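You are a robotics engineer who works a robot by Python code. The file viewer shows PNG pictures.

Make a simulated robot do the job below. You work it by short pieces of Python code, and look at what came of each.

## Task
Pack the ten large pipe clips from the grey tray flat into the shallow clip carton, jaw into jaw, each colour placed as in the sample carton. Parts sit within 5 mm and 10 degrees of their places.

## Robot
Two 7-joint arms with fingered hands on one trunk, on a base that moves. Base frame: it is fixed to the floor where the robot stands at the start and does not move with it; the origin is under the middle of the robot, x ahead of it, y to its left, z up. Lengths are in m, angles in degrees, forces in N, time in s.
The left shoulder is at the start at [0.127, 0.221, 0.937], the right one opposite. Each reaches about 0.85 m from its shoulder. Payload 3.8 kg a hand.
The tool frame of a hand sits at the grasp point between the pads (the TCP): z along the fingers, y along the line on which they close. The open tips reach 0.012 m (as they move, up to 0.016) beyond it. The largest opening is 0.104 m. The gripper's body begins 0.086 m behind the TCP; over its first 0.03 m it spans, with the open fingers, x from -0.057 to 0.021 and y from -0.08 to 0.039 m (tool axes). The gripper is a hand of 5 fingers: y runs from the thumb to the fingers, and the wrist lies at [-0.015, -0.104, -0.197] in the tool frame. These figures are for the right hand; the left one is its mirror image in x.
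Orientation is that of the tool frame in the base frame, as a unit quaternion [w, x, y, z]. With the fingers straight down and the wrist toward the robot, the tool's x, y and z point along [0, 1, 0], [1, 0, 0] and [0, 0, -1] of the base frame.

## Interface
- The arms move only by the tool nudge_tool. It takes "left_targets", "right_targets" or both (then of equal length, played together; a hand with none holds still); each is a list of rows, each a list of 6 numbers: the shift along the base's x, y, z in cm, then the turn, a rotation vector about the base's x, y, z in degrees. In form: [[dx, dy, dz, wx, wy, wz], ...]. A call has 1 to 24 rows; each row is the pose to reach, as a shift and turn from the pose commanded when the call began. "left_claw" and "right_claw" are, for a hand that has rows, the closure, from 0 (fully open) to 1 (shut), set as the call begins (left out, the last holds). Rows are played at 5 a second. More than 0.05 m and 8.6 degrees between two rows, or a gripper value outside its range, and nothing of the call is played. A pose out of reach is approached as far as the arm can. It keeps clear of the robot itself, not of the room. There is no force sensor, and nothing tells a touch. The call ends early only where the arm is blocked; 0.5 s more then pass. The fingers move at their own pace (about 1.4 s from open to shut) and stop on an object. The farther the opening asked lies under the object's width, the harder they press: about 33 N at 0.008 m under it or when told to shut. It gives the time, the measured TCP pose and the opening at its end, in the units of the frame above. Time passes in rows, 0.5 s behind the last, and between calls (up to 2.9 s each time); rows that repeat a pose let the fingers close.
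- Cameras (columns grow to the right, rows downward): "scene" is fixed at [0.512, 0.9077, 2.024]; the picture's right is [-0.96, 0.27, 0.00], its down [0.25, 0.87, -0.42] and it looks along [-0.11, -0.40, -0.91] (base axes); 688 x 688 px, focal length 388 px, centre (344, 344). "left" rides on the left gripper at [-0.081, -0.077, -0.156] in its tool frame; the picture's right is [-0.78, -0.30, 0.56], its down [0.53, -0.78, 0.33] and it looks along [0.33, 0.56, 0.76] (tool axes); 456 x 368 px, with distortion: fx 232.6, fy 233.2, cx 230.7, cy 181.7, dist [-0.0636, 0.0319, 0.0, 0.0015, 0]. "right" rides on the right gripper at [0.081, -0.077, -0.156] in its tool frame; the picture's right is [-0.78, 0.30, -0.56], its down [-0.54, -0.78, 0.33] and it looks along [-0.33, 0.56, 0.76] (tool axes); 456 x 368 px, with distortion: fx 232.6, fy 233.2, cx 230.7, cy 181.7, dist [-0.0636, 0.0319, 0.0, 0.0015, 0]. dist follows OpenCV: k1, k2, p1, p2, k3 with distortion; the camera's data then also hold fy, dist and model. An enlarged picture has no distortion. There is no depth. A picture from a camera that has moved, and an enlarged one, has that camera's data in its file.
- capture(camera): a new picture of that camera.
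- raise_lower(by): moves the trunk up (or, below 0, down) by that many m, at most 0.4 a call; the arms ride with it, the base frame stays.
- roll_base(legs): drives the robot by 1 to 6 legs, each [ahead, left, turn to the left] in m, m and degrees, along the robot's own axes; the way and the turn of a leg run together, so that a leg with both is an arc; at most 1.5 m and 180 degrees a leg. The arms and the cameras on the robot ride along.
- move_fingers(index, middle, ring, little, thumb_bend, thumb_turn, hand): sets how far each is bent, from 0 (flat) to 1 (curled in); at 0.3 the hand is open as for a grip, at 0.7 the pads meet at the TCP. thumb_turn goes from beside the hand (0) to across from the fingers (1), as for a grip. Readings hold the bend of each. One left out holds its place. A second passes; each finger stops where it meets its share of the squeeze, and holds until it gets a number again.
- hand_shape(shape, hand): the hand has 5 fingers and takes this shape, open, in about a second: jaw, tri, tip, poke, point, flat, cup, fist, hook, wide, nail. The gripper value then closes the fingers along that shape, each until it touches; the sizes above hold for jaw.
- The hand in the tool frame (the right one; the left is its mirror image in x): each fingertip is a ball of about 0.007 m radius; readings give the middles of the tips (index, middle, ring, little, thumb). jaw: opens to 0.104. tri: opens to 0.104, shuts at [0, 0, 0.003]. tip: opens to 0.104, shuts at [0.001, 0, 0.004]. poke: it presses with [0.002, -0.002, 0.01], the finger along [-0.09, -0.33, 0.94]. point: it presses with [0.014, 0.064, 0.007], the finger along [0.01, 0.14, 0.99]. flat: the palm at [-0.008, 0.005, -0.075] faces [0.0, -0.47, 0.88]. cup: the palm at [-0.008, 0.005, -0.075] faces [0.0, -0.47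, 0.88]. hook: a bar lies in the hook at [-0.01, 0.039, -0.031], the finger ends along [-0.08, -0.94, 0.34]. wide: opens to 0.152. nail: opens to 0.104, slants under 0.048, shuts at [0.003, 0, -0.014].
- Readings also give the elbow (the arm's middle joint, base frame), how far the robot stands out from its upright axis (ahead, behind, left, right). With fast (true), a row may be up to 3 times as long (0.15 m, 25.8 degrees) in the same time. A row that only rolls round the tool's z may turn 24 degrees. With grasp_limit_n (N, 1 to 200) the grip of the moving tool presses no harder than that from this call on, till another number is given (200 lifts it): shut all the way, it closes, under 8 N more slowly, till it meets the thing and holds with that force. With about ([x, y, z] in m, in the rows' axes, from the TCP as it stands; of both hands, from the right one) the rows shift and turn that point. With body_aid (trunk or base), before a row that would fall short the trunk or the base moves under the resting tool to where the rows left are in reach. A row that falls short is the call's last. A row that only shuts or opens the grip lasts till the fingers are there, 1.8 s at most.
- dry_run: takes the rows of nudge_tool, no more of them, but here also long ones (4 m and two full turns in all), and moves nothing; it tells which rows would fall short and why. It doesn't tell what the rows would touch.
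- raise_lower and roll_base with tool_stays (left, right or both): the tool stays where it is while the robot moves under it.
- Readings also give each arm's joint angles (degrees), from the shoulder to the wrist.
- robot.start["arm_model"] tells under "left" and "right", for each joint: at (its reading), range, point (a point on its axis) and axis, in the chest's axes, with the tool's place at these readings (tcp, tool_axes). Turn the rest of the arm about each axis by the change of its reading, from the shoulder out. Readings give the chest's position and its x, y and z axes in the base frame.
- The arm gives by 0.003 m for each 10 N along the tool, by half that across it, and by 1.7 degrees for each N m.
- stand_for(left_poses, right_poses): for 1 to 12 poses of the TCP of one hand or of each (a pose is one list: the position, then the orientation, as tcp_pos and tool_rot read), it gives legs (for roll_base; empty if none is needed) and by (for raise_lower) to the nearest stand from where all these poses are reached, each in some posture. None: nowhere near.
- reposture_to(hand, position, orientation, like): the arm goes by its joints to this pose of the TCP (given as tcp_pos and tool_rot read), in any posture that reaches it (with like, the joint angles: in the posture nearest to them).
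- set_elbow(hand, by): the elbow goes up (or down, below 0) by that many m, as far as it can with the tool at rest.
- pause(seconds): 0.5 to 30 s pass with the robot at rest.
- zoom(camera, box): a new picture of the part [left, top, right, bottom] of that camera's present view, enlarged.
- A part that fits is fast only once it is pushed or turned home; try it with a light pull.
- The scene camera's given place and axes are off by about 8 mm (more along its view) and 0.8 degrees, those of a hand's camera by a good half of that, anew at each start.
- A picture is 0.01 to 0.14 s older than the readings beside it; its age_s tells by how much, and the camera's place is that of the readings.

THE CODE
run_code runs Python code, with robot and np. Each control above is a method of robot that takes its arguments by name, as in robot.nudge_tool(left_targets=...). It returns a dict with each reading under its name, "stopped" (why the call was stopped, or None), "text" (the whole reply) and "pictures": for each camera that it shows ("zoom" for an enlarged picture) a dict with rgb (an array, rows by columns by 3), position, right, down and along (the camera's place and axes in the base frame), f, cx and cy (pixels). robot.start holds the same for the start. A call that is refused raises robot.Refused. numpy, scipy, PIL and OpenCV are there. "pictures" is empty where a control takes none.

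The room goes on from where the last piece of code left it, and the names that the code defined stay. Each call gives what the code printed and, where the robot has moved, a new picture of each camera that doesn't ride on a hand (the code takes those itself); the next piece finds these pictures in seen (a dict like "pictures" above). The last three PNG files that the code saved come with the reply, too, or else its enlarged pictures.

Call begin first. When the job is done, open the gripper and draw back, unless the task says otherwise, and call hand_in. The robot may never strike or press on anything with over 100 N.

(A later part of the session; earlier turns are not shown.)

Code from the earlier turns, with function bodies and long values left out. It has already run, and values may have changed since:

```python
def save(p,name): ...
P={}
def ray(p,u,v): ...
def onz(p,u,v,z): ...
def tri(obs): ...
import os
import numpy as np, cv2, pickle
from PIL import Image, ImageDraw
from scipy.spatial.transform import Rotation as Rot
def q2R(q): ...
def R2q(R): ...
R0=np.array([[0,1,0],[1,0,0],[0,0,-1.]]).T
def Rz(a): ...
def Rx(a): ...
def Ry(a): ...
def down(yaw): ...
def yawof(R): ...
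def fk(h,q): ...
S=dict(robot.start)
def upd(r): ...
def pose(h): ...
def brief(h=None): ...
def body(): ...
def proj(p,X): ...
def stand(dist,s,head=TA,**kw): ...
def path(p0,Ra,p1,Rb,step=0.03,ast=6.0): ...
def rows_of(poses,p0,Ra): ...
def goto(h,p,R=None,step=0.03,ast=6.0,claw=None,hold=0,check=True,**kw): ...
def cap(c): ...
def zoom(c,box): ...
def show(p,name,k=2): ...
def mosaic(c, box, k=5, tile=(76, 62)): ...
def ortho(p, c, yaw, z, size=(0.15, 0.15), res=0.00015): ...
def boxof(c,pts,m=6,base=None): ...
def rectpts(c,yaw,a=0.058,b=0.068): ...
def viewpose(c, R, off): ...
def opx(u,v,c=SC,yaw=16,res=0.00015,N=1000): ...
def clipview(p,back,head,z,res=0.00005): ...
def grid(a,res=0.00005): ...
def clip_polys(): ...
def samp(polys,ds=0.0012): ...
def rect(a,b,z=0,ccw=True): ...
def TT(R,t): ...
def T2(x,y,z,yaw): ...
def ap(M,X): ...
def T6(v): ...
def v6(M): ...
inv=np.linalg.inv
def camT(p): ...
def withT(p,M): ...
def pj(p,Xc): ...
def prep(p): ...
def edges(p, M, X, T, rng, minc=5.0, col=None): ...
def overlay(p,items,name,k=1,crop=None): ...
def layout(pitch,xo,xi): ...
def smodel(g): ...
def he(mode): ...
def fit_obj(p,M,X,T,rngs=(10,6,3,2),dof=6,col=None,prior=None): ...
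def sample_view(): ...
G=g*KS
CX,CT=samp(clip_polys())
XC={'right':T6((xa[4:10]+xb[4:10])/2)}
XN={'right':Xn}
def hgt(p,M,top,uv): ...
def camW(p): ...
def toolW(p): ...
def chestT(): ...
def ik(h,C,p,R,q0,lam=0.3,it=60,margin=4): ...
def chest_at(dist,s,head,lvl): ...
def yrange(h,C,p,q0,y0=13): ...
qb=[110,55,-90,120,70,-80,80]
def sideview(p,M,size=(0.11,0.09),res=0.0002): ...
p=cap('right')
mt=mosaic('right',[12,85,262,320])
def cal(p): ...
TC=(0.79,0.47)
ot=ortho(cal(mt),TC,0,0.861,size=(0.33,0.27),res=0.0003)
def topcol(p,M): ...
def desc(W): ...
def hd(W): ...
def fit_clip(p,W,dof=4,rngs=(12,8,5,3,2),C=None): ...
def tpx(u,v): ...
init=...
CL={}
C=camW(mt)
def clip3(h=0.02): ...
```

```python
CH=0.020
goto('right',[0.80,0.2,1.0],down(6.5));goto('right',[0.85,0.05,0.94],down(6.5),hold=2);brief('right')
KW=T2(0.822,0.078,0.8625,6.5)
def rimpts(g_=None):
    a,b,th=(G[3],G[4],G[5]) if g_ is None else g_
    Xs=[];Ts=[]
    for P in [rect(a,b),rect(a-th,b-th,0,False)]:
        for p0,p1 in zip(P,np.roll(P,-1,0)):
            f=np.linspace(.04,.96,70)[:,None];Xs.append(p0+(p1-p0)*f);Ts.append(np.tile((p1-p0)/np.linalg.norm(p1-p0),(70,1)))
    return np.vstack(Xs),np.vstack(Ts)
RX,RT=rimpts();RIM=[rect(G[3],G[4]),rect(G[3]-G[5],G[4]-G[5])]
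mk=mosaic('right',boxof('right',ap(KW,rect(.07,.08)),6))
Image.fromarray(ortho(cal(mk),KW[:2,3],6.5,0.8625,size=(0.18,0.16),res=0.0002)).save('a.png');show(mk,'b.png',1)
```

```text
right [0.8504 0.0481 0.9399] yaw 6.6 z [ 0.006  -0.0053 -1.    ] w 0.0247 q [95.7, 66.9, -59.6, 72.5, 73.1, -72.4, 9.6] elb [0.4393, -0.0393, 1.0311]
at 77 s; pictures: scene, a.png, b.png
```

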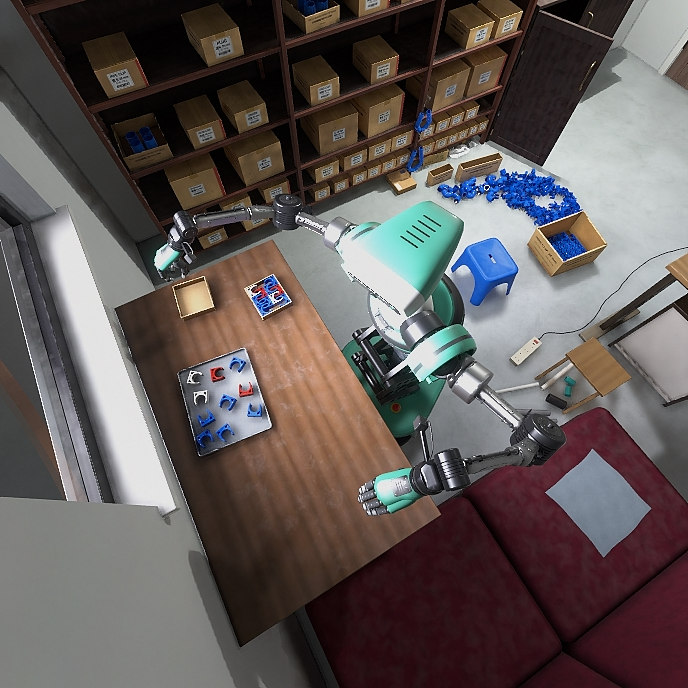

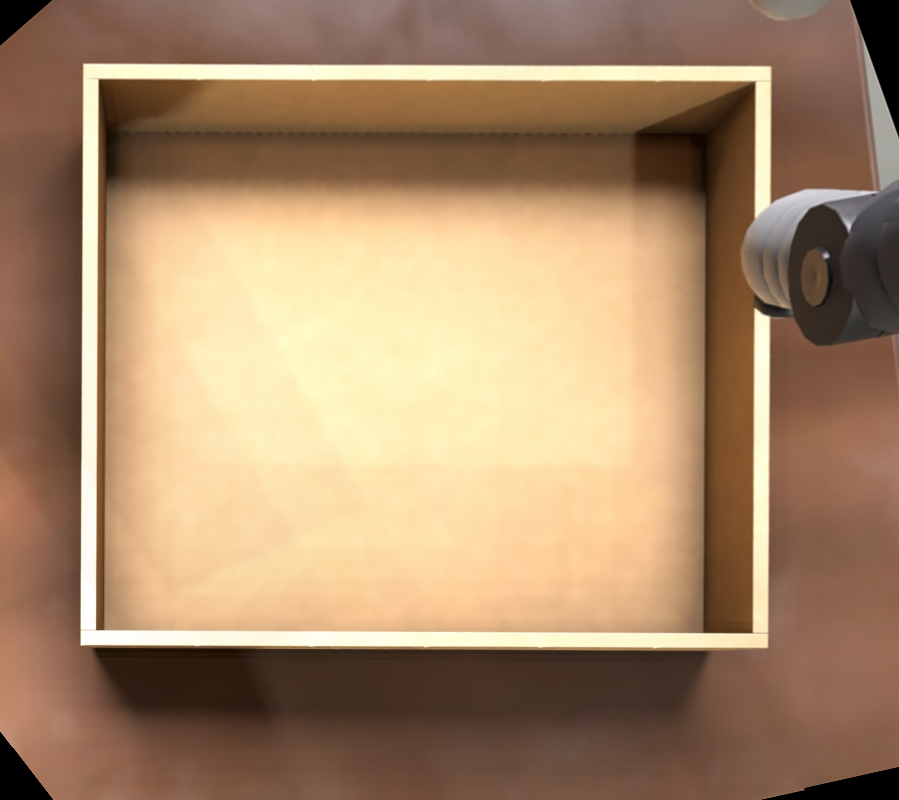

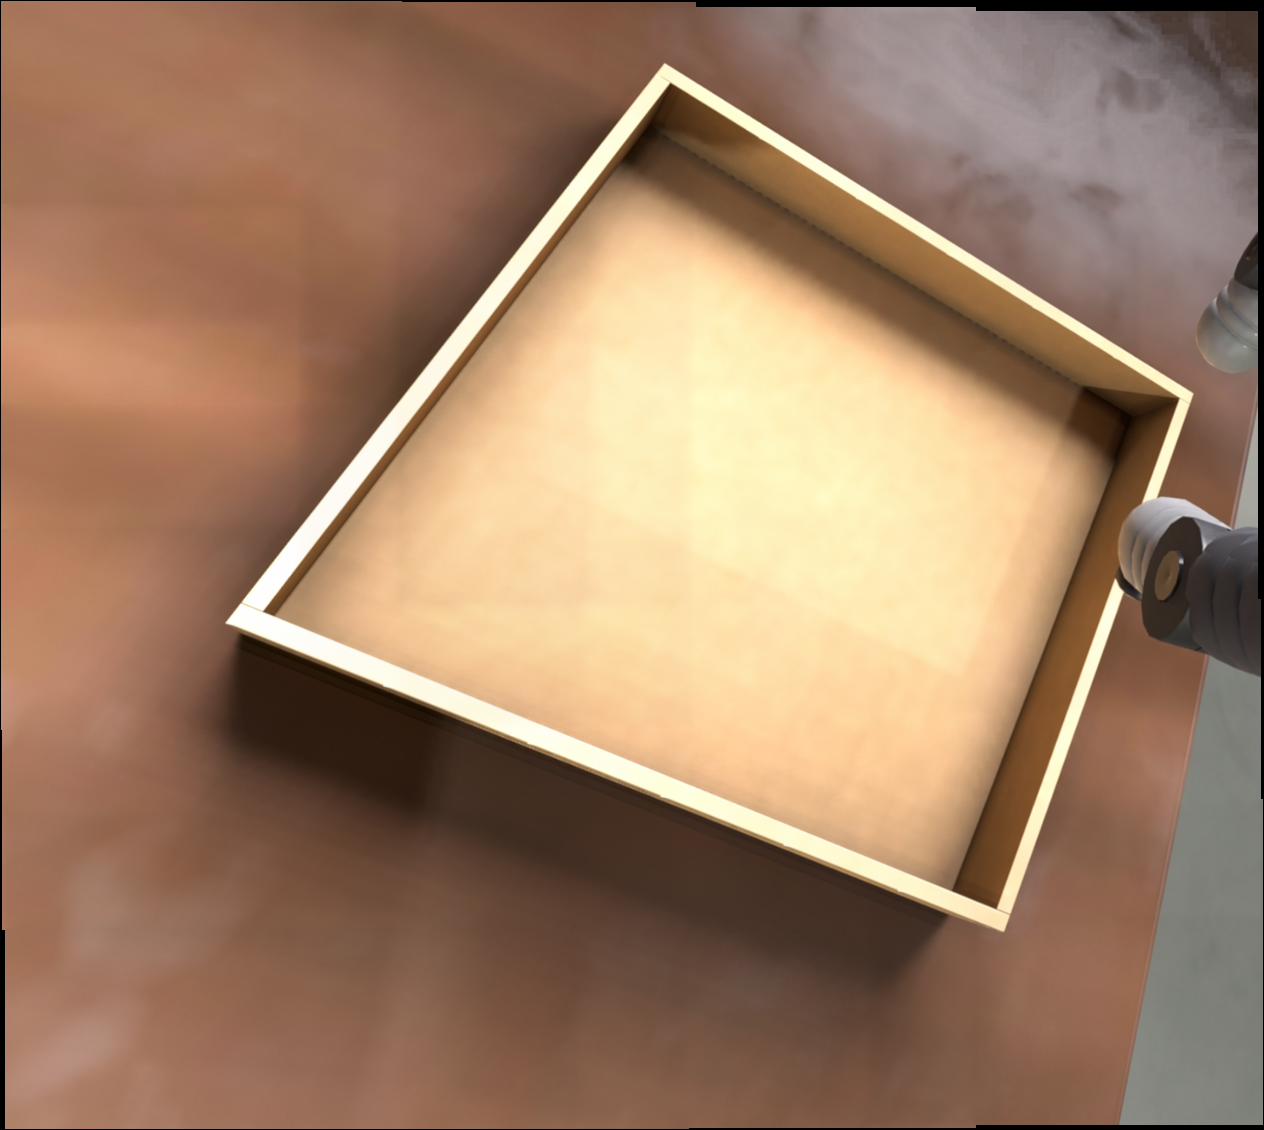

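```python
c=KW[:3,3]+Rz(6.5)@np.array([(400-356)*0.0002,(449.5-425.5)*0.0002,0])
KW=T2(*c,6.3);C=camW(mk)
for dof in (4,6):
    M,ok=fit_obj(mk,inv(C)@KW,RX,RT,(8,5,3,2),dof=dof);print(desc(C@M),ok)
    if dof==4: KW=C@M
M=inv(C)@KW
print('inner depth',hgt(mk,M,[G[3]-G[5],-(G[4]-G[5]),0],np.array([1131,418])),hgt(mk,M,[G[3]-G[5],(G[4]-G[5]),0],np.array([655,127])))
overlay(mk,[(M,RIM+[rect(G[3]-G[5],G[4]-G[5],-0.0215)],'lime')],'a.png')
for k,W in CL.items():
    out=[]
    for dist,s_,head,lvl in [(0.28,0.55,13,1),(0.26,0.72,13,1),(0.26,0.72,13,0),(0.29,0.66,35,1)]:
        out.append(yrange('right',chest_at(dist,s_,head,lvl),W[:3,3],qb))
    print(k,round(hd(W)),out)
```

```text
[0.8299 0.0839 0.8635] yaw 6.24 tilt(x,y) [0. 0.] 0.9607142857142857
[0.8299 0.0839 0.8634] yaw 6.24 tilt(x,y) [-0.1 -0.1] 0.9607142857142857
inner depth (np.float64(0.022600000000000002), np.float64(1.8005146930654694)) (np.float64(0.0217), np.float64(6.961090118078245))
b1 51 [[-117, 183], [-127, 183], [-117, 153], [-97, 183]]
r2 -95 [[-87, 143], [-127, 173], [-117, 163], [-107, 203]]
b2 -106 [[-57, 123], [-117, 163], [-107, 163], [-107, 203]]
b3 53 [[-67, 113], [-107, 133], [-107, 143], [-127, 173]]
r1 178 [[-77, 103], [-107, 103], [-107, 113], [-117, 133]]
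w1 156 [[-47, 73], [-67, 63], [-87, 73], [-97, 83]]
w2 83 [[-47, 83], [-77, 83], [-97, 93], [-107, 103]]
b4 -72 [[-17, 63], [-57, 83], [-77, 93], [-87, 103]]
b5 112 [None, [-47, 63], [-57, 83], [-67, 93]]
b6 117 [[-17, 73], [-67, 93], [-77, 113], [-97, 123]]
at 77 s; pictures: a.png
```

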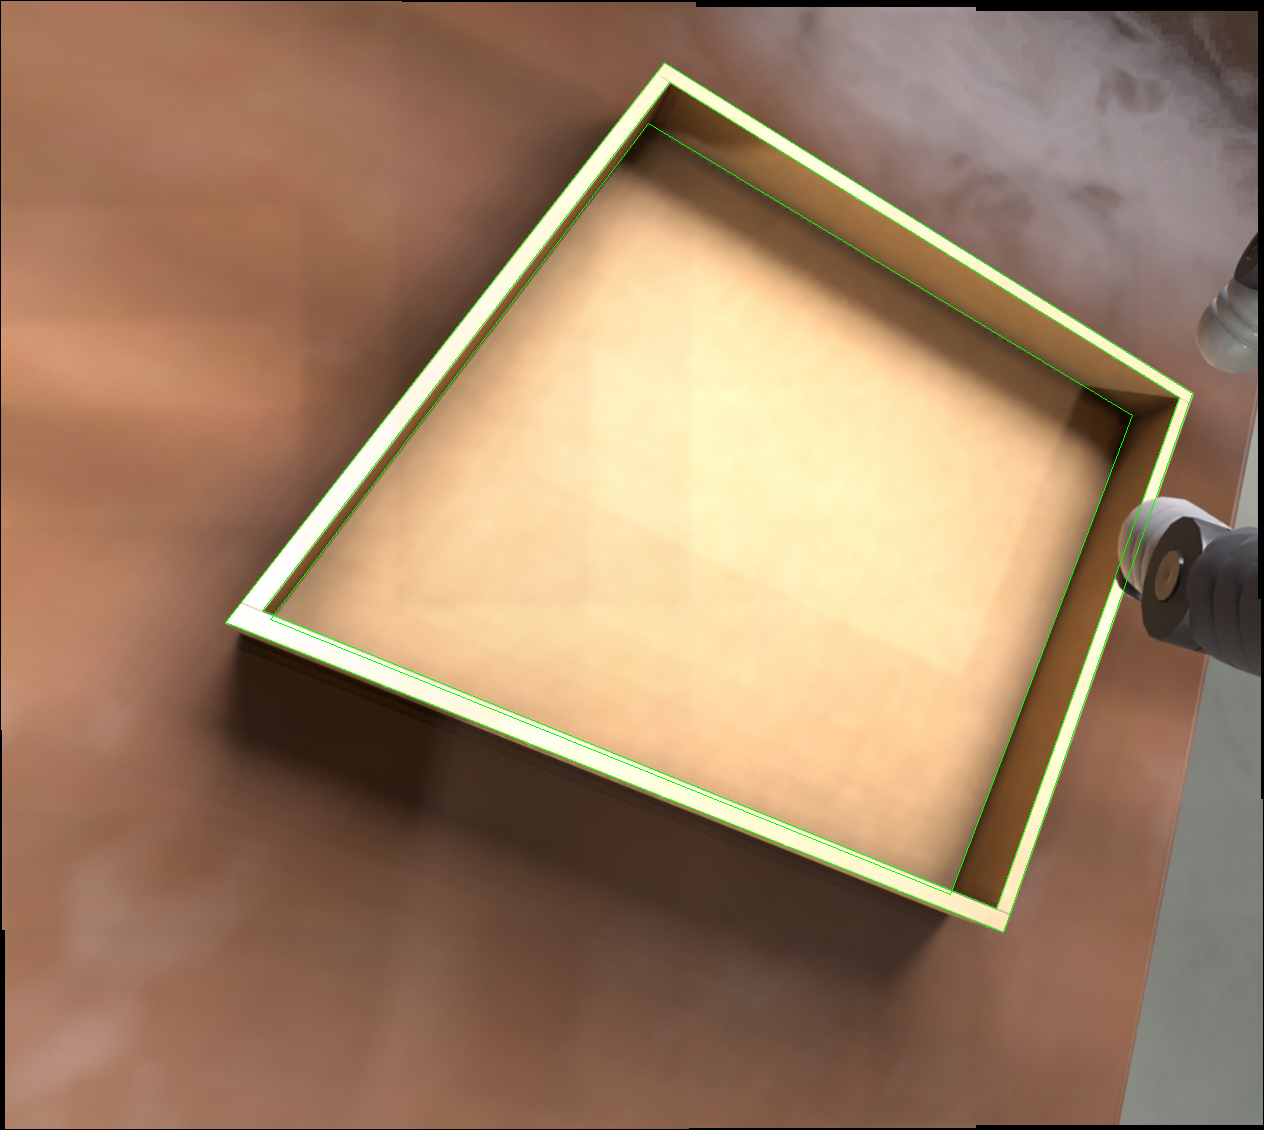

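```python
lib6=r'''
XT=XN['right']@XC['right']      # camera in tool
def rel(dp,w=(0,0,0),step=0.02,ast=5,hold=2,claw=None,**kw):
    dp=np.array(dp,float);w=np.array(w,float)
    n=int(max(1,np.ceil(np.linalg.norm(dp)/step),np.ceil(np.linalg.norm(w)/ast)))
    rows=[[float(v) for v in np.r_[dp*100,w]*i/n] for i in range(1,n+1)];rows+=[rows[-1]]*min(hold,24-n)
    d=robot.dry_run(right_targets=rows)
    if 'every row is in reach' not in d['text']: raise RuntimeError(d['text'])
    if claw is not None: kw['right_claw']=claw
    r=upd(robot.nudge_tool(right_targets=rows,**kw))
    if r.get('stopped'): raise RuntimeError(r['text'])
def delta(A,B): return B[:3,3]-A[:3,3],Rot.from_matrix(B[:3,:3]@A[:3,:3].T).as_rotvec(degrees=True)
GX=0.0055;GZ=0.0005;GY=0.0
def grasp_of(W,flip,up=0):
    y=hd(W)+(180 if flip else 0);y=(y+180)%360-180
    R=down(y);p=ap(T2(*W[:3,3],hd(W)),[[GX,0,GZ+up]])[0]+R[:,0]*GY
    return TT(R,p)
def nowT(): p,R=pose('right');return TT(R,p)
def look(pts,m=8):
    C=nowT()@XT;b=withT(P['right'],C);q=proj(b,pts)
    return mosaic('right',[q[:,0].min()-m,q[:,1].min()-m,q[:,0].max()+m,q[:,1].max()+m])
def tipsov(p):
    it=[]
    for t in (S['right_fingertips'][0],S['right_fingertips'][4]):
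        c=ap(inv(XT),[t])[0];d=c/np.linalg.norm(c);a=np.cross(d,[0,1,0]);a/=np.linalg.norm(a);b=np.cross(d,a)
        it.append((np.eye(4),[np.array([c+0.007*(a*np.cos(x)+b*np.sin(x)) for x in np.linspace(0,6.28,30)])],'yellow'))
    return it
def see_clip(W,dof=4,name='a.png',rngs=(14,9,5,3,2)):
    m=look(ap(W,np.vstack(clip3())),8);W2,ok=fit_clip(m,W,dof,rngs)
    if name: overlay(m,[(inv(camW(m))@W2,clip_polys(),'lime')]+tipsov(m),name,1.6)
    return W2,ok,m
def turn_to(p,yaw,step=0.035,**kw):
    # straight line, yaw swept without wrapping through 180
    p0,Ra=pose('right');y0=yawof(Ra);n=int(np.ceil(abs(yaw-y0)/90)) or 1
    for i in range(1,n+1): goto('right',p0+(np.array(p)-p0)*i/n,down(y0+(yaw-y0)*i/n),step=step,**kw)
'''
open('lib6.py','w').write(lib6);exec(lib6)
k='b1';Gp=grasp_of(CL[k],False,0.03)
goto('right',[0.80,0.2,0.96],down(15),claw=0.79);turn_to(Gp[:3,3]+[0,0,0.04],yawof(Gp[:3,:3]));goto('right',Gp[:3,3],Gp[:3,:3],hold=2);brief('right')
W,ok,m=see_clip(CL[k]);print(desc(W),ok);CL[k]=W
print(delta(toolW(m),grasp_of(W,False,0.03)),S['right_fingertips'])
```

```text
right [0.7183 0.3639 0.8926] yaw 51.6 z [ 0.0001  0.0063 -1.    ] w 0.0211 q [89.7, 53.6, -63.3, 103.2, 78.7, -68.6, 8.6] elb [0.4819, 0.0125, 1.0054]
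[0.7157 0.3614 0.8604] yaw 51.44 tilt(x,y) [-0.  0.] 0.4785992217898833
(array([ 0.0004,  0.001 , -0.0013]), array([-0.2903,  0.0153, -0.1845])) [[0.0012, 0.0177, 0.0032], [-0.009, -0.0045, -0.0473], [-0.0254, -0.0071, -0.0556], [-0.0359, -0.0073, -0.0628], [0.0003, -0.0188, 0.0027]]
at 82 s; pictures: scene, a.png
```

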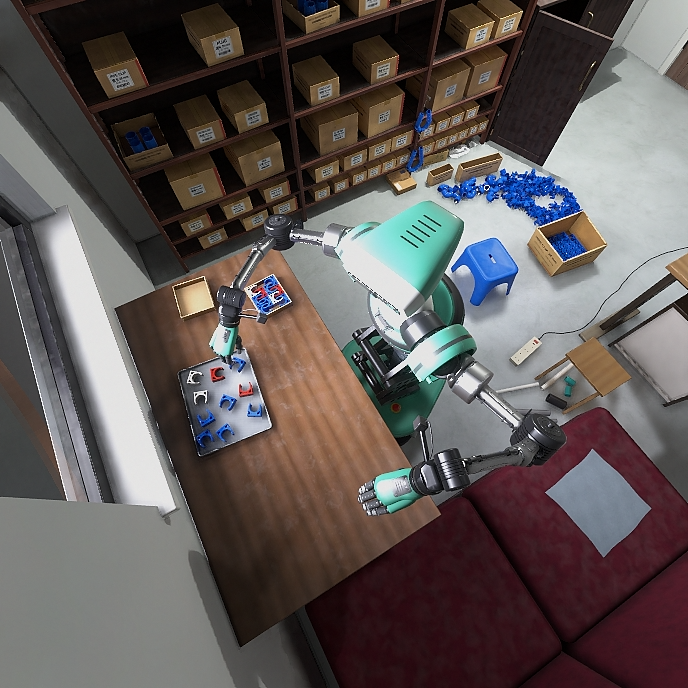

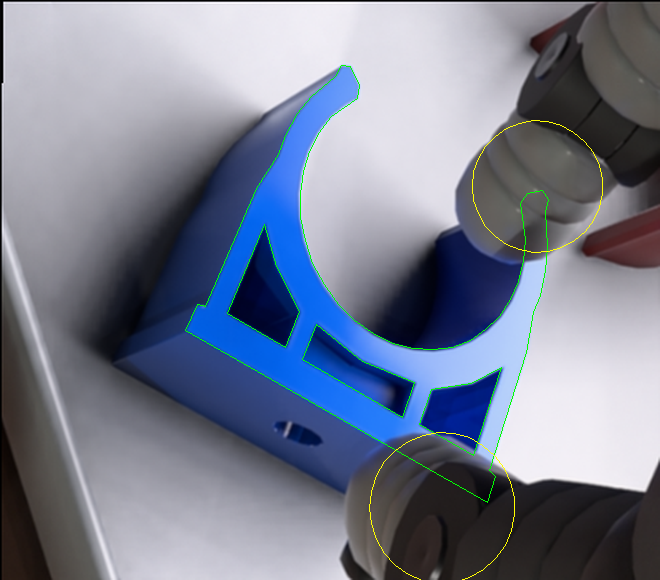

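```python
XT[2,3]-=0.0032;XC['right']=inv(XN['right'])@XT
for k_ in CL: CL[k_][2,3]+=0.0032
KW[2,3]+=0.0032
def fit_clip(p,W,dof=4,rngs=(12,8,5,3,2),C=None):
    C=camW(p) if C is None else C;M=inv(C)@W
    M,ok=fit_obj(p,M,CX,CT,rngs[:2],dof=3,col=topcol(p,M))
    if len(rngs)>3: M,ok=fit_obj(p,M,CX,CT,rngs[1:-2],dof=dof,col=topcol(p,M))
    M,ok=fit_obj(p,M,CX,CT,rngs[-2:]+(2,),dof=dof)
    return C@M,ok
W,ok=fit_clip(m,CL[k]);print(desc(W),ok)
dp,w=delta(toolW(m),grasp_of(W,False,0.013));print(dp,w);rel(dp,w,step=0.008)
W,ok,m=see_clip(W);print(desc(W),ok)
dp,w=delta(toolW(m),grasp_of(W,False,0));print(dp,w);rel(dp,w,step=0.005)
W,ok,m=see_clip(W,name='b.png');print(desc(W),ok);print(delta(toolW(m),grasp_of(W,False,0)));brief('right')
```

```text
[0.7154 0.3613 0.8641] yaw 51.36 tilt(x,y) [-0. -0.] 0.7859922178988327
[ 0.0001  0.0009 -0.0146] [-0.2903  0.0155 -0.2648]
[0.7156 0.3619 0.8631] yaw 51.41 tilt(x,y) [-0. -0.] 0.8521400778210116
[ 0.0003 -0.0004 -0.0127] [ 0.1611 -0.1081  0.1682]
[0.7154 0.3621 0.8643] yaw 51.31 tilt(x,y) [ 0. -0.] 0.8249027237354085
(array([-0.    ,  0.0004, -0.0001]), array([ 0.1541, -0.0719,  0.1522]))
right [0.7182 0.3648 0.8647] yaw 51.1 z [-0.0026 -0.0012 -1.    ] w 0.0211 q [87.0, 53.8, -64.4, 103.6, 76.0, -66.1, 9.3] elb [0.4793, 0.012, 0.9968]
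at 84 s; pictures: scene, a.png, b.png
```

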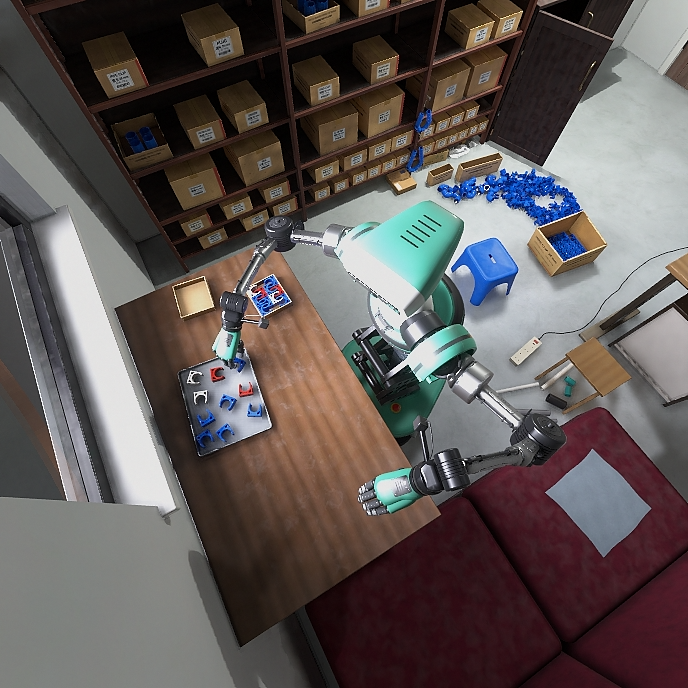

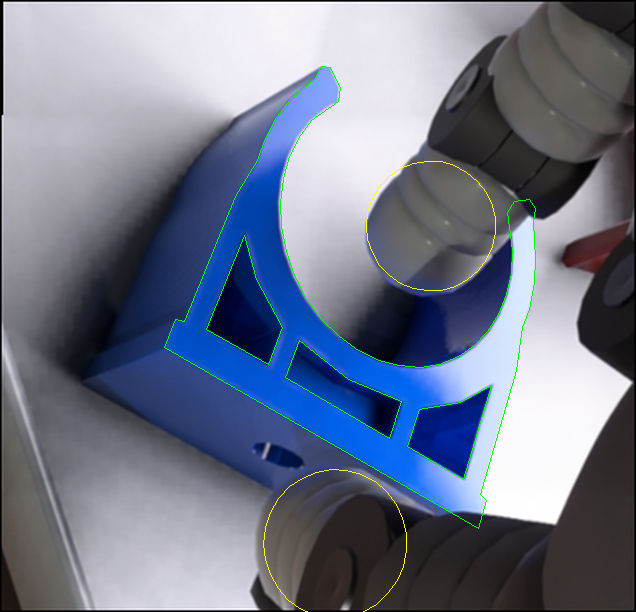

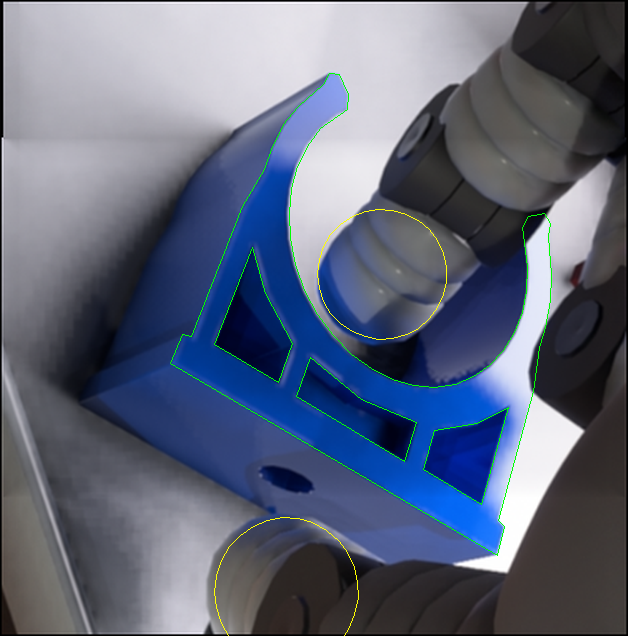

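```python
def inhand(H0,name='a.png',m=None):
    # H: clip in tool
    if m is None: m=look(ap(nowT()@H0,np.vstack(clip3())),8)
    H,ok=fit_clip(m,H0,6,(12,8,5,3,2),C=XT)
    if name: overlay(m,[(inv(XT)@H,clip3(),'lime')]+tipsov(m),name,1.6)
    return H,ok,m
def hdesc(H): return desc(TT(R0,[0,0,0])@H)
H0=inv(toolW(m))@W;print('before',hdesc(H0))
upd(robot.nudge_tool(right_targets=[[0]*6]*6,right_claw=1.0,grasp_limit_n=8));print(S['right_grip_width'],S['right_fingertips'])
H,ok,m=inhand(H0);print('closed',hdesc(H),ok)
rel([0,0,0.04],step=0.008);print(S['right_grip_width'],S['right_fingertips'])
H,ok,m=inhand(H,'b.png');print('lifted',hdesc(H),ok)
```

```text
before [-0.0052  0.0003 -0.0006] yaw 0.15 tilt(x,y) [ 0.  -0.2]
0.0063 [[0.0007, 0.0092, 0.0038], [-0.0082, -0.0038, -0.0566], [-0.025, -0.0059, -0.0643], [-0.0363, -0.0057, -0.0703], [0.0002, -0.0119, 0.0031]]
closed [-0.0059  0.0001 -0.0001] yaw 2.36 tilt(x,y) [-0.2  1.2] 0.7276264591439688
0.0 [[0.0025, 0.0041, 0.0038], [-0.0079, -0.0035, -0.05], [-0.0251, -0.0075, -0.0586], [-0.0358, -0.0081, -0.0651], [-0.0004, -0.0048, 0.003]]
lifted [-0.0008 -0.0048 -0.0004] yaw 20.17 tilt(x,y) [ 0.8 -0.1] 0.11284046692607004
at 88 s; pictures: scene, a.png, b.png
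```

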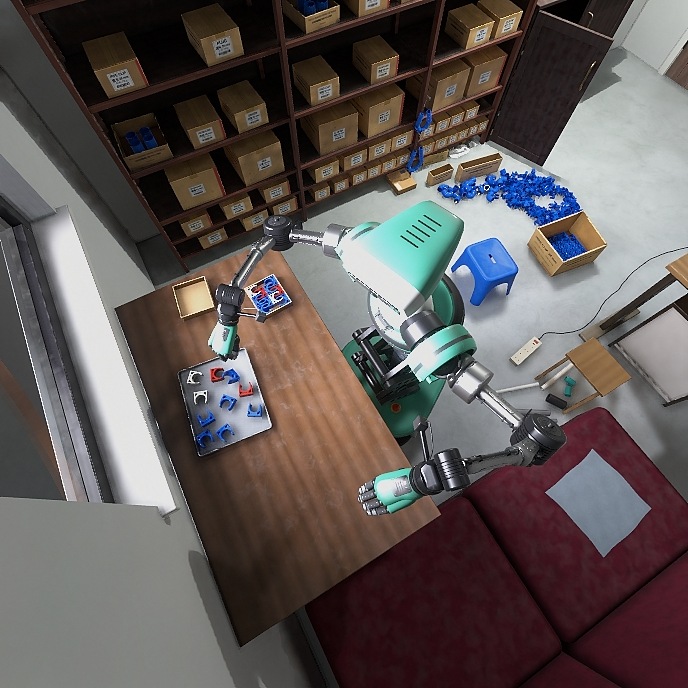

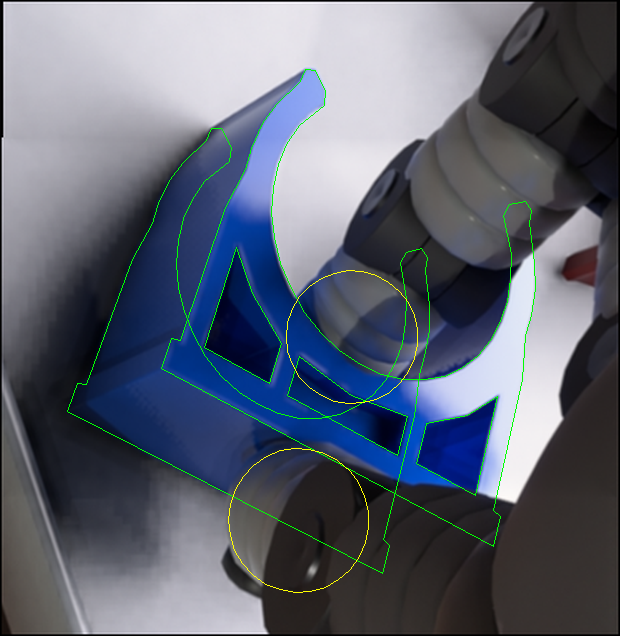

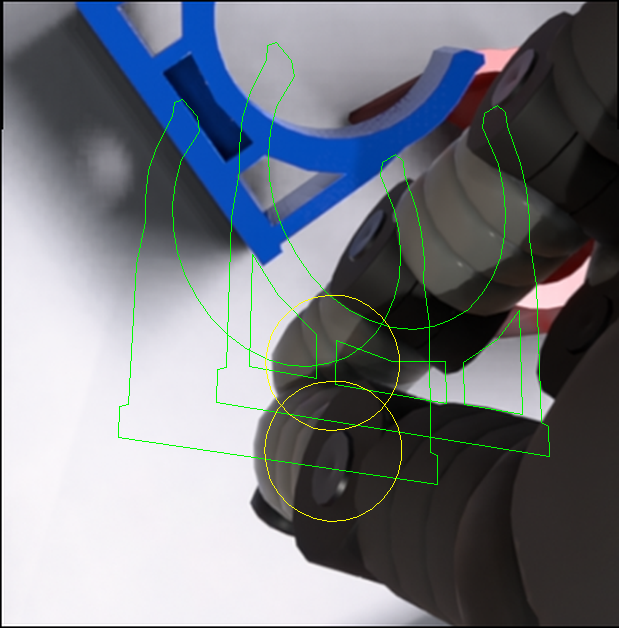

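```python
upd(robot.pause(seconds=1))
p=cap('right');show(p,'c.png')
rel([0,0,0.05],claw=0.79)
m=look(np.array([[0.70,0.36,0.86],[0.83,0.36,0.86],[0.83,0.5,0.86],[0.70,0.5,0.86]]),10);show(m,'a.png',1)
Image.fromarray(ortho(cal(m),TC,0,0.864,size=(0.33,0.27),res=0.0003)).save('b.png')
```

```text
at 91 s; pictures: scene, c.png, a.png, b.png
```

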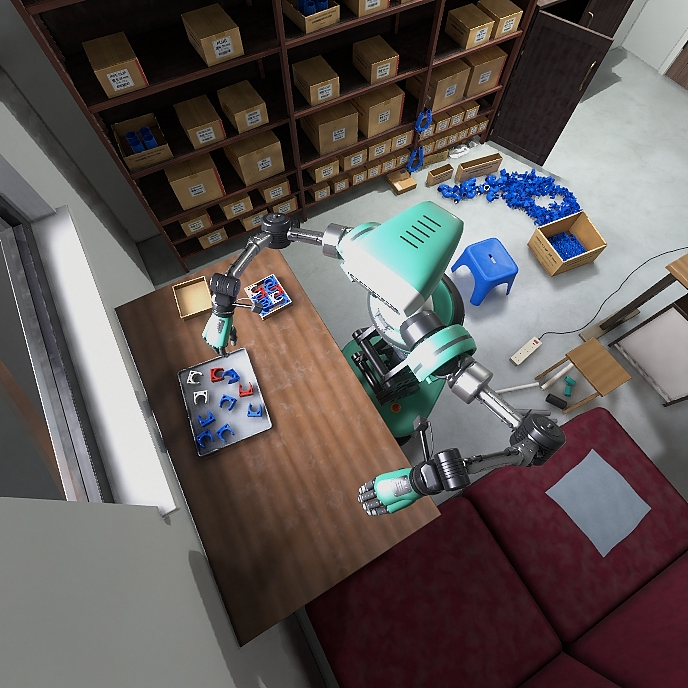

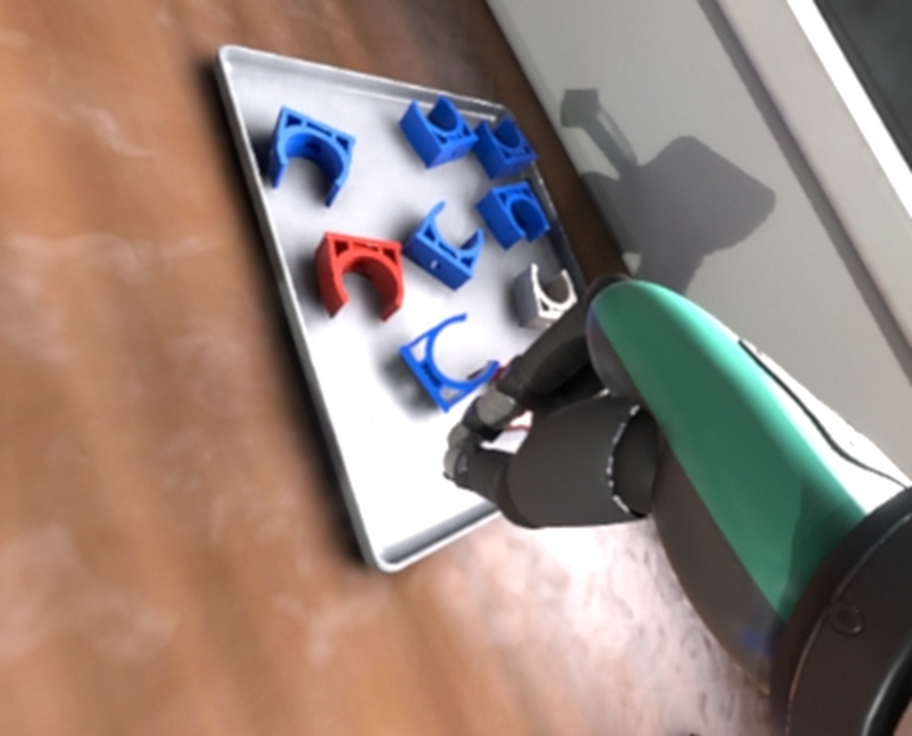

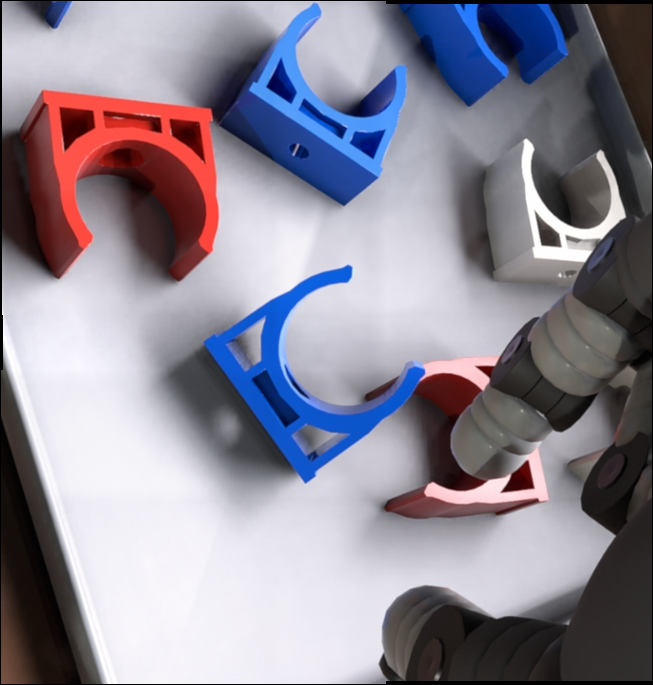

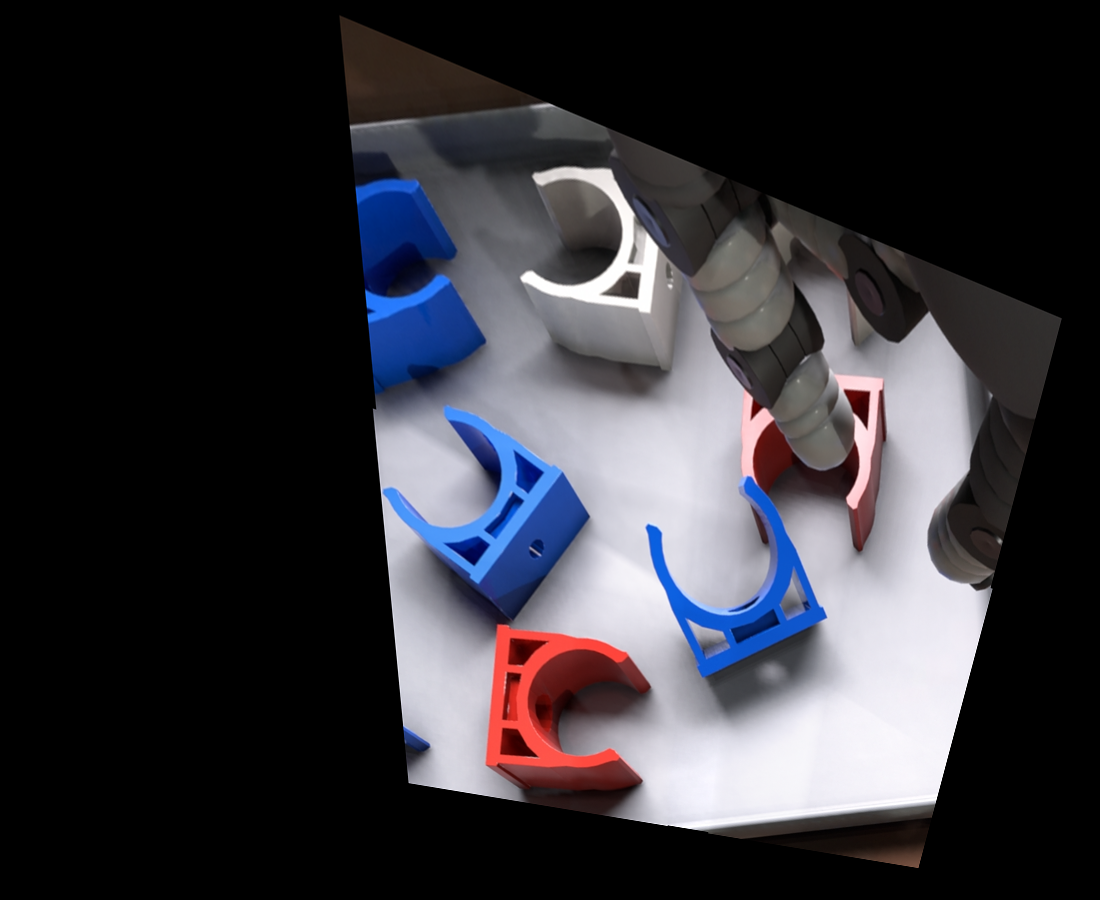

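```python
import glob
mlean=m
fs=sorted(glob.glob('*_zoom.png'),key=lambda f:int(f.split('_')[0]));print(fs[-24:])
for f in fs[-24:]:
    im=Image.open(f);print(f,im.size,str(im.info)[:330])
```

```text
[]
at 91 s; pictures: none, as the robot has not moved
```

```python
print(os.getcwd(),os.listdir('.'))
print([ (d,len(f)) for d,_,f in os.walk('.')])
print(S['right_tcp_pos'])
```

```text
/workdir/runs/start0 ['now.json', '.link', 'carton.png', 'tray.png', 'lib3.py', '.new', 'a.png', 'lib4.py', '.mark', 'c.png', 'sample.png', 'V.pkl', '.shown', 'lib6.py', 'lib.py', 'lib2.py', 'printed.txt', 'lib5.py', 'left.png', 'pics', 'b.png', 'right.png']
[('.', 19), ('./.link', 793), ('./.shown', 104), ('./pics', 556)]
[0.7178, 0.3626, 0.9543]
at 91 s; pictures: none, as the robot has not moved
```

```python
fs=sorted(glob.glob('pics/*.png'),key=lambda f:int(os.path.basename(f).split('_')[0]))
for f in fs[-36:]:
    im=Image.open(f);print(f,im.size,str(im.info)[:300])
```

```text
pics/334_zoom.png (456, 373) {}
pics/335_zoom.png (456, 373) {}
pics/336_zoom.png (456, 373) {}
pics/337_zoom.png (456, 373) {}
pics/338_scene.png (688, 688) {}
pics/341_right.png (456, 368) {}
pics/342_zoom.png (456, 373) {}
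pics/343_zoom.png (456, 373) {}
pics/344_zoom.png (456, 373) {}
pics/345_zoom.png (456, 373) {}
pics/348_right.png (456, 368) {}
pics/349_zoom.png (456, 373) {}
pics/350_zoom.png (456, 373) {}
pics/351_zoom.png (456, 373) {}
pics/352_zoom.png (456, 373) {}
pics/353_scene.png (688, 688) {}
pics/355_right.png (456, 368) {}
pics/356_zoom.png (456, 373) {}
pics/357_zoom.png (456, 373) {}
pics/358_zoom.png (456, 373) {}
pics/359_zoom.png (456, 373) {}
pics/362_right.png (456, 368) {}
pics/363_zoom.png (456, 373) {}
pics/364_zoom.png (456, 373) {}
pics/365_zoom.png (456, 373) {}
pics/366_zoom.png (456, 373) {}
pics/367_scene.png (688, 688) {}
pics/369_right.png (456, 368) {}
pics/372_right.png (456, 368) {}
pics/373_zoom.png (456, 373) {}
pics/374_zoom.png (456, 373) {}
pics/375_zoom.png (456, 373) {}
pics/376_zoom.png (456, 373) {}
pics/377_zoom.png (456, 373) {}
pics/378_zoom.png (456, 373) {}
pics/379_scene.png (688, 688) {}
at 91 s; pictures: none, as the robot has not moved
```

```python
A=[np.array(Image.open('pics/%d_zoom.png'%i).convert('RGB')) for i in (349,351,356,358)]
Image.fromarray(np.vstack([np.hstack([A[0],A[2]]),np.hstack([A[1],A[3]])])).resize((1368,1119),Image.LANCZOS).save('a.png')
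a,b=[np.array(Image.open('pics/%d_right.png'%i).convert('RGB')) for i in (348,355)]
ga,gb=[cv2.cvtColor(x,cv2.COLOR_RGB2GRAY).astype(np.float32) for x in (a,b)]
for sl in [np.s_[20:140,60:260],np.s_[200:330,100:190]]:
    print(cv2.phaseCorrelate(ga[sl],gb[sl]))
Image.fromarray(np.hstack([a,b])).resize((1824,736),Image.LANCZOS).save('b.png')
```

```text
((0.002242890641724671, 0.11485559168706061), 1.0160930795669556)
((0.09809334262124025, 0.547769678645821), 0.9334198420332293)
at 91 s; pictures: a.png, b.png
```

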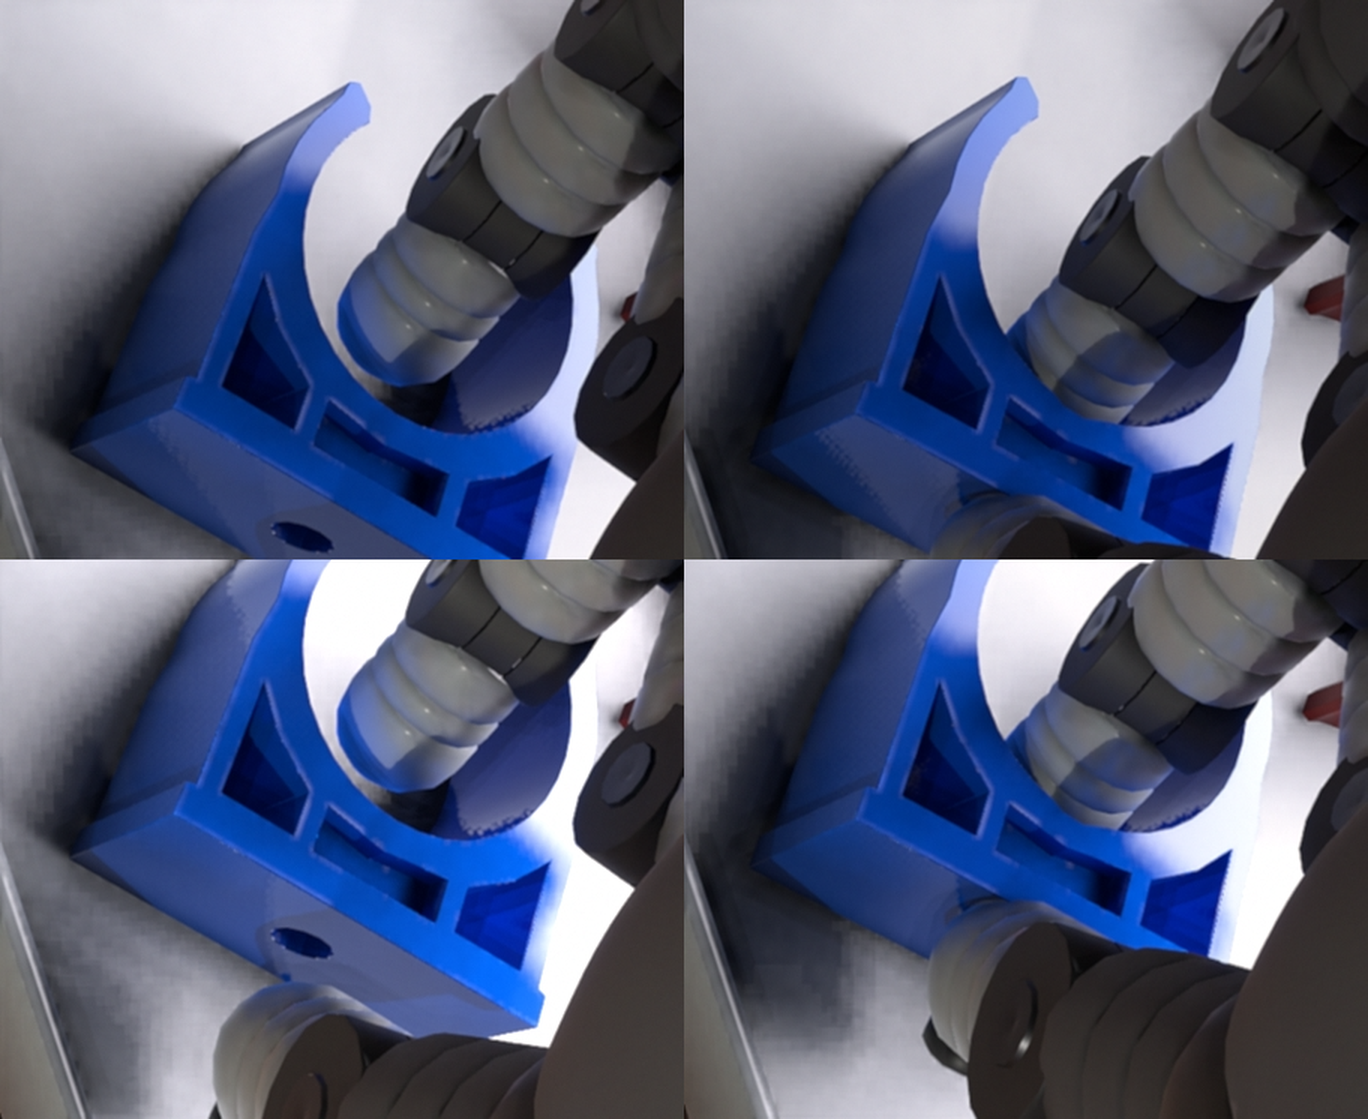

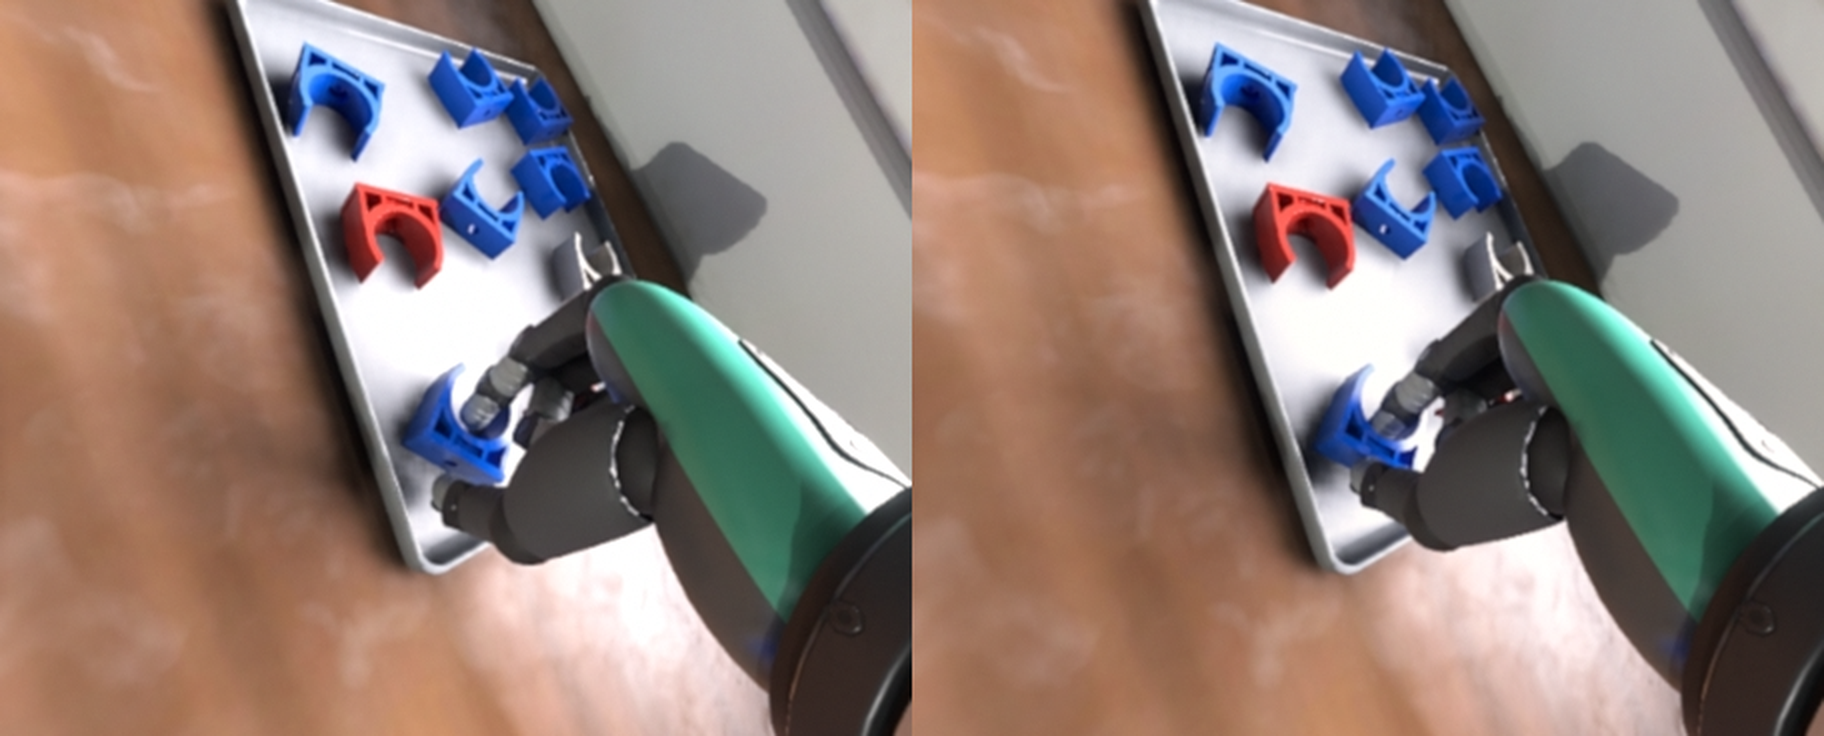

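```python
tg=CL['b3'][:3,3]
for az,tl,dz in [(143,45,0.11),(143,40,0.12),(135,45,0.11)]:
    RL=Rz(az-90)@Rx(-tl)@down(-80)
    camL=tg+np.r_[0.32*np.cos(np.radians(az)),0.32*np.sin(np.radians(az)),dz]
    pL=camL-RL@XN['left'][:3,3]
    print(az,tl,pL,'thumb',pL+RL@[0,-0.068,0.01],'wrist',pL+RL@[0.015,-0.104,-0.197],proj(withT(P['left'],TT(RL,pL)@XN['left']),[tg]))
    for q0 in (S['left_joint angles'],[64,37,-30,67,115,-91,-69]): print('  ',ik('left',chestT(),pL,RL,q0,it=200))
    p0,Ra=pose('left');print(robot.dry_run(left_targets=rows_of(path(p0,Ra,pL,RL,0.05,8),p0,Ra))['text'][:300])
```

```text
143 45 [0.6916 0.6534 0.9087] thumb [0.6523 0.6683 0.8543] wrist [0.519  0.7793 0.9738] [[341.1701 161.4745]]
   (array([ 64.5403,  63.3381, -52.5276, 106.9133, 102.7794, -14.8289, -22.4284]), np.float64(9.05512175309379e-05), array([0.2071, 0.8849, 0.956 ]))
   (array([ 46.355 ,  51.5077, -27.2717, 106.873 ,  87.9043, -28.5184, -19.1625]), np.float64(8.719985157891034e-05), array([0.2088, 0.8542, 0.8904]))
every row is in reach
left fingertips at the last pose, as now bent (base frame): [[0.729, 0.631, 0.948], [0.738, 0.644, 0.946], [0.745, 0.661, 0.948], [0.74, 0.682, 0.957], [0.654, 0.669, 0.867]]
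143 40 [0.6866 0.6572 0.9055] thumb [0.6437 0.6748 0.8548] wrist [0.5192 0.7792 0.9889] [[334.6029 147.6742]]
   (array([ 65.8968,  63.4901, -51.7385, 107.4323,  93.7655, -20.9452, -12.9718]), np.float64(6.664805477201685e-05), array([0.2084, 0.8857, 0.9598]))
   (array([ 49.3295,  53.1775, -29.0321, 107.407 ,  84.0072, -33.0373, -13.5743]), np.float64(4.479385184615663e-05), array([0.2116, 0.86  , 0.9015]))
every row is in reach
left fingertips at the last pose, as now bent (base frame): [[0.726, 0.632, 0.941], [0.736, 0.646, 0.939], [0.743, 0.662, 0.941], [0.738, 0.684, 0.952], [0.646, 0.675, 0.867]]
135 45 [0.7167 0.6623 0.9087] thumb [0.6798 0.6824 0.8543] wrist [0.5633 0.811  0.9738] [[341.1701 161.4745]]
   (array([ 62.8227,  53.3462, -43.813 ,  92.9364, 120.5774, -30.8579, -46.84  ]), np.float64(9.614613686598075e-06), array([0.241 , 0.8638, 0.9284]))
   (array([ 51.8909,  42.4902, -24.4844,  92.9275, 102.1987, -41.8214, -39.6308]), np.float64(2.4879270438271593e-05), array([0.2484, 0.8308, 0.878 ]))
every row is in reach
left fingertips at the last pose, as now bent (base frame): [[0.75, 0.635, 0.948], [0.762, 0.647, 0.946], [0.771, 0.662, 0.948], [0.769, 0.684, 0.957], [0.681, 0.683, 0.867]]
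at 91 s; pictures: scene
```

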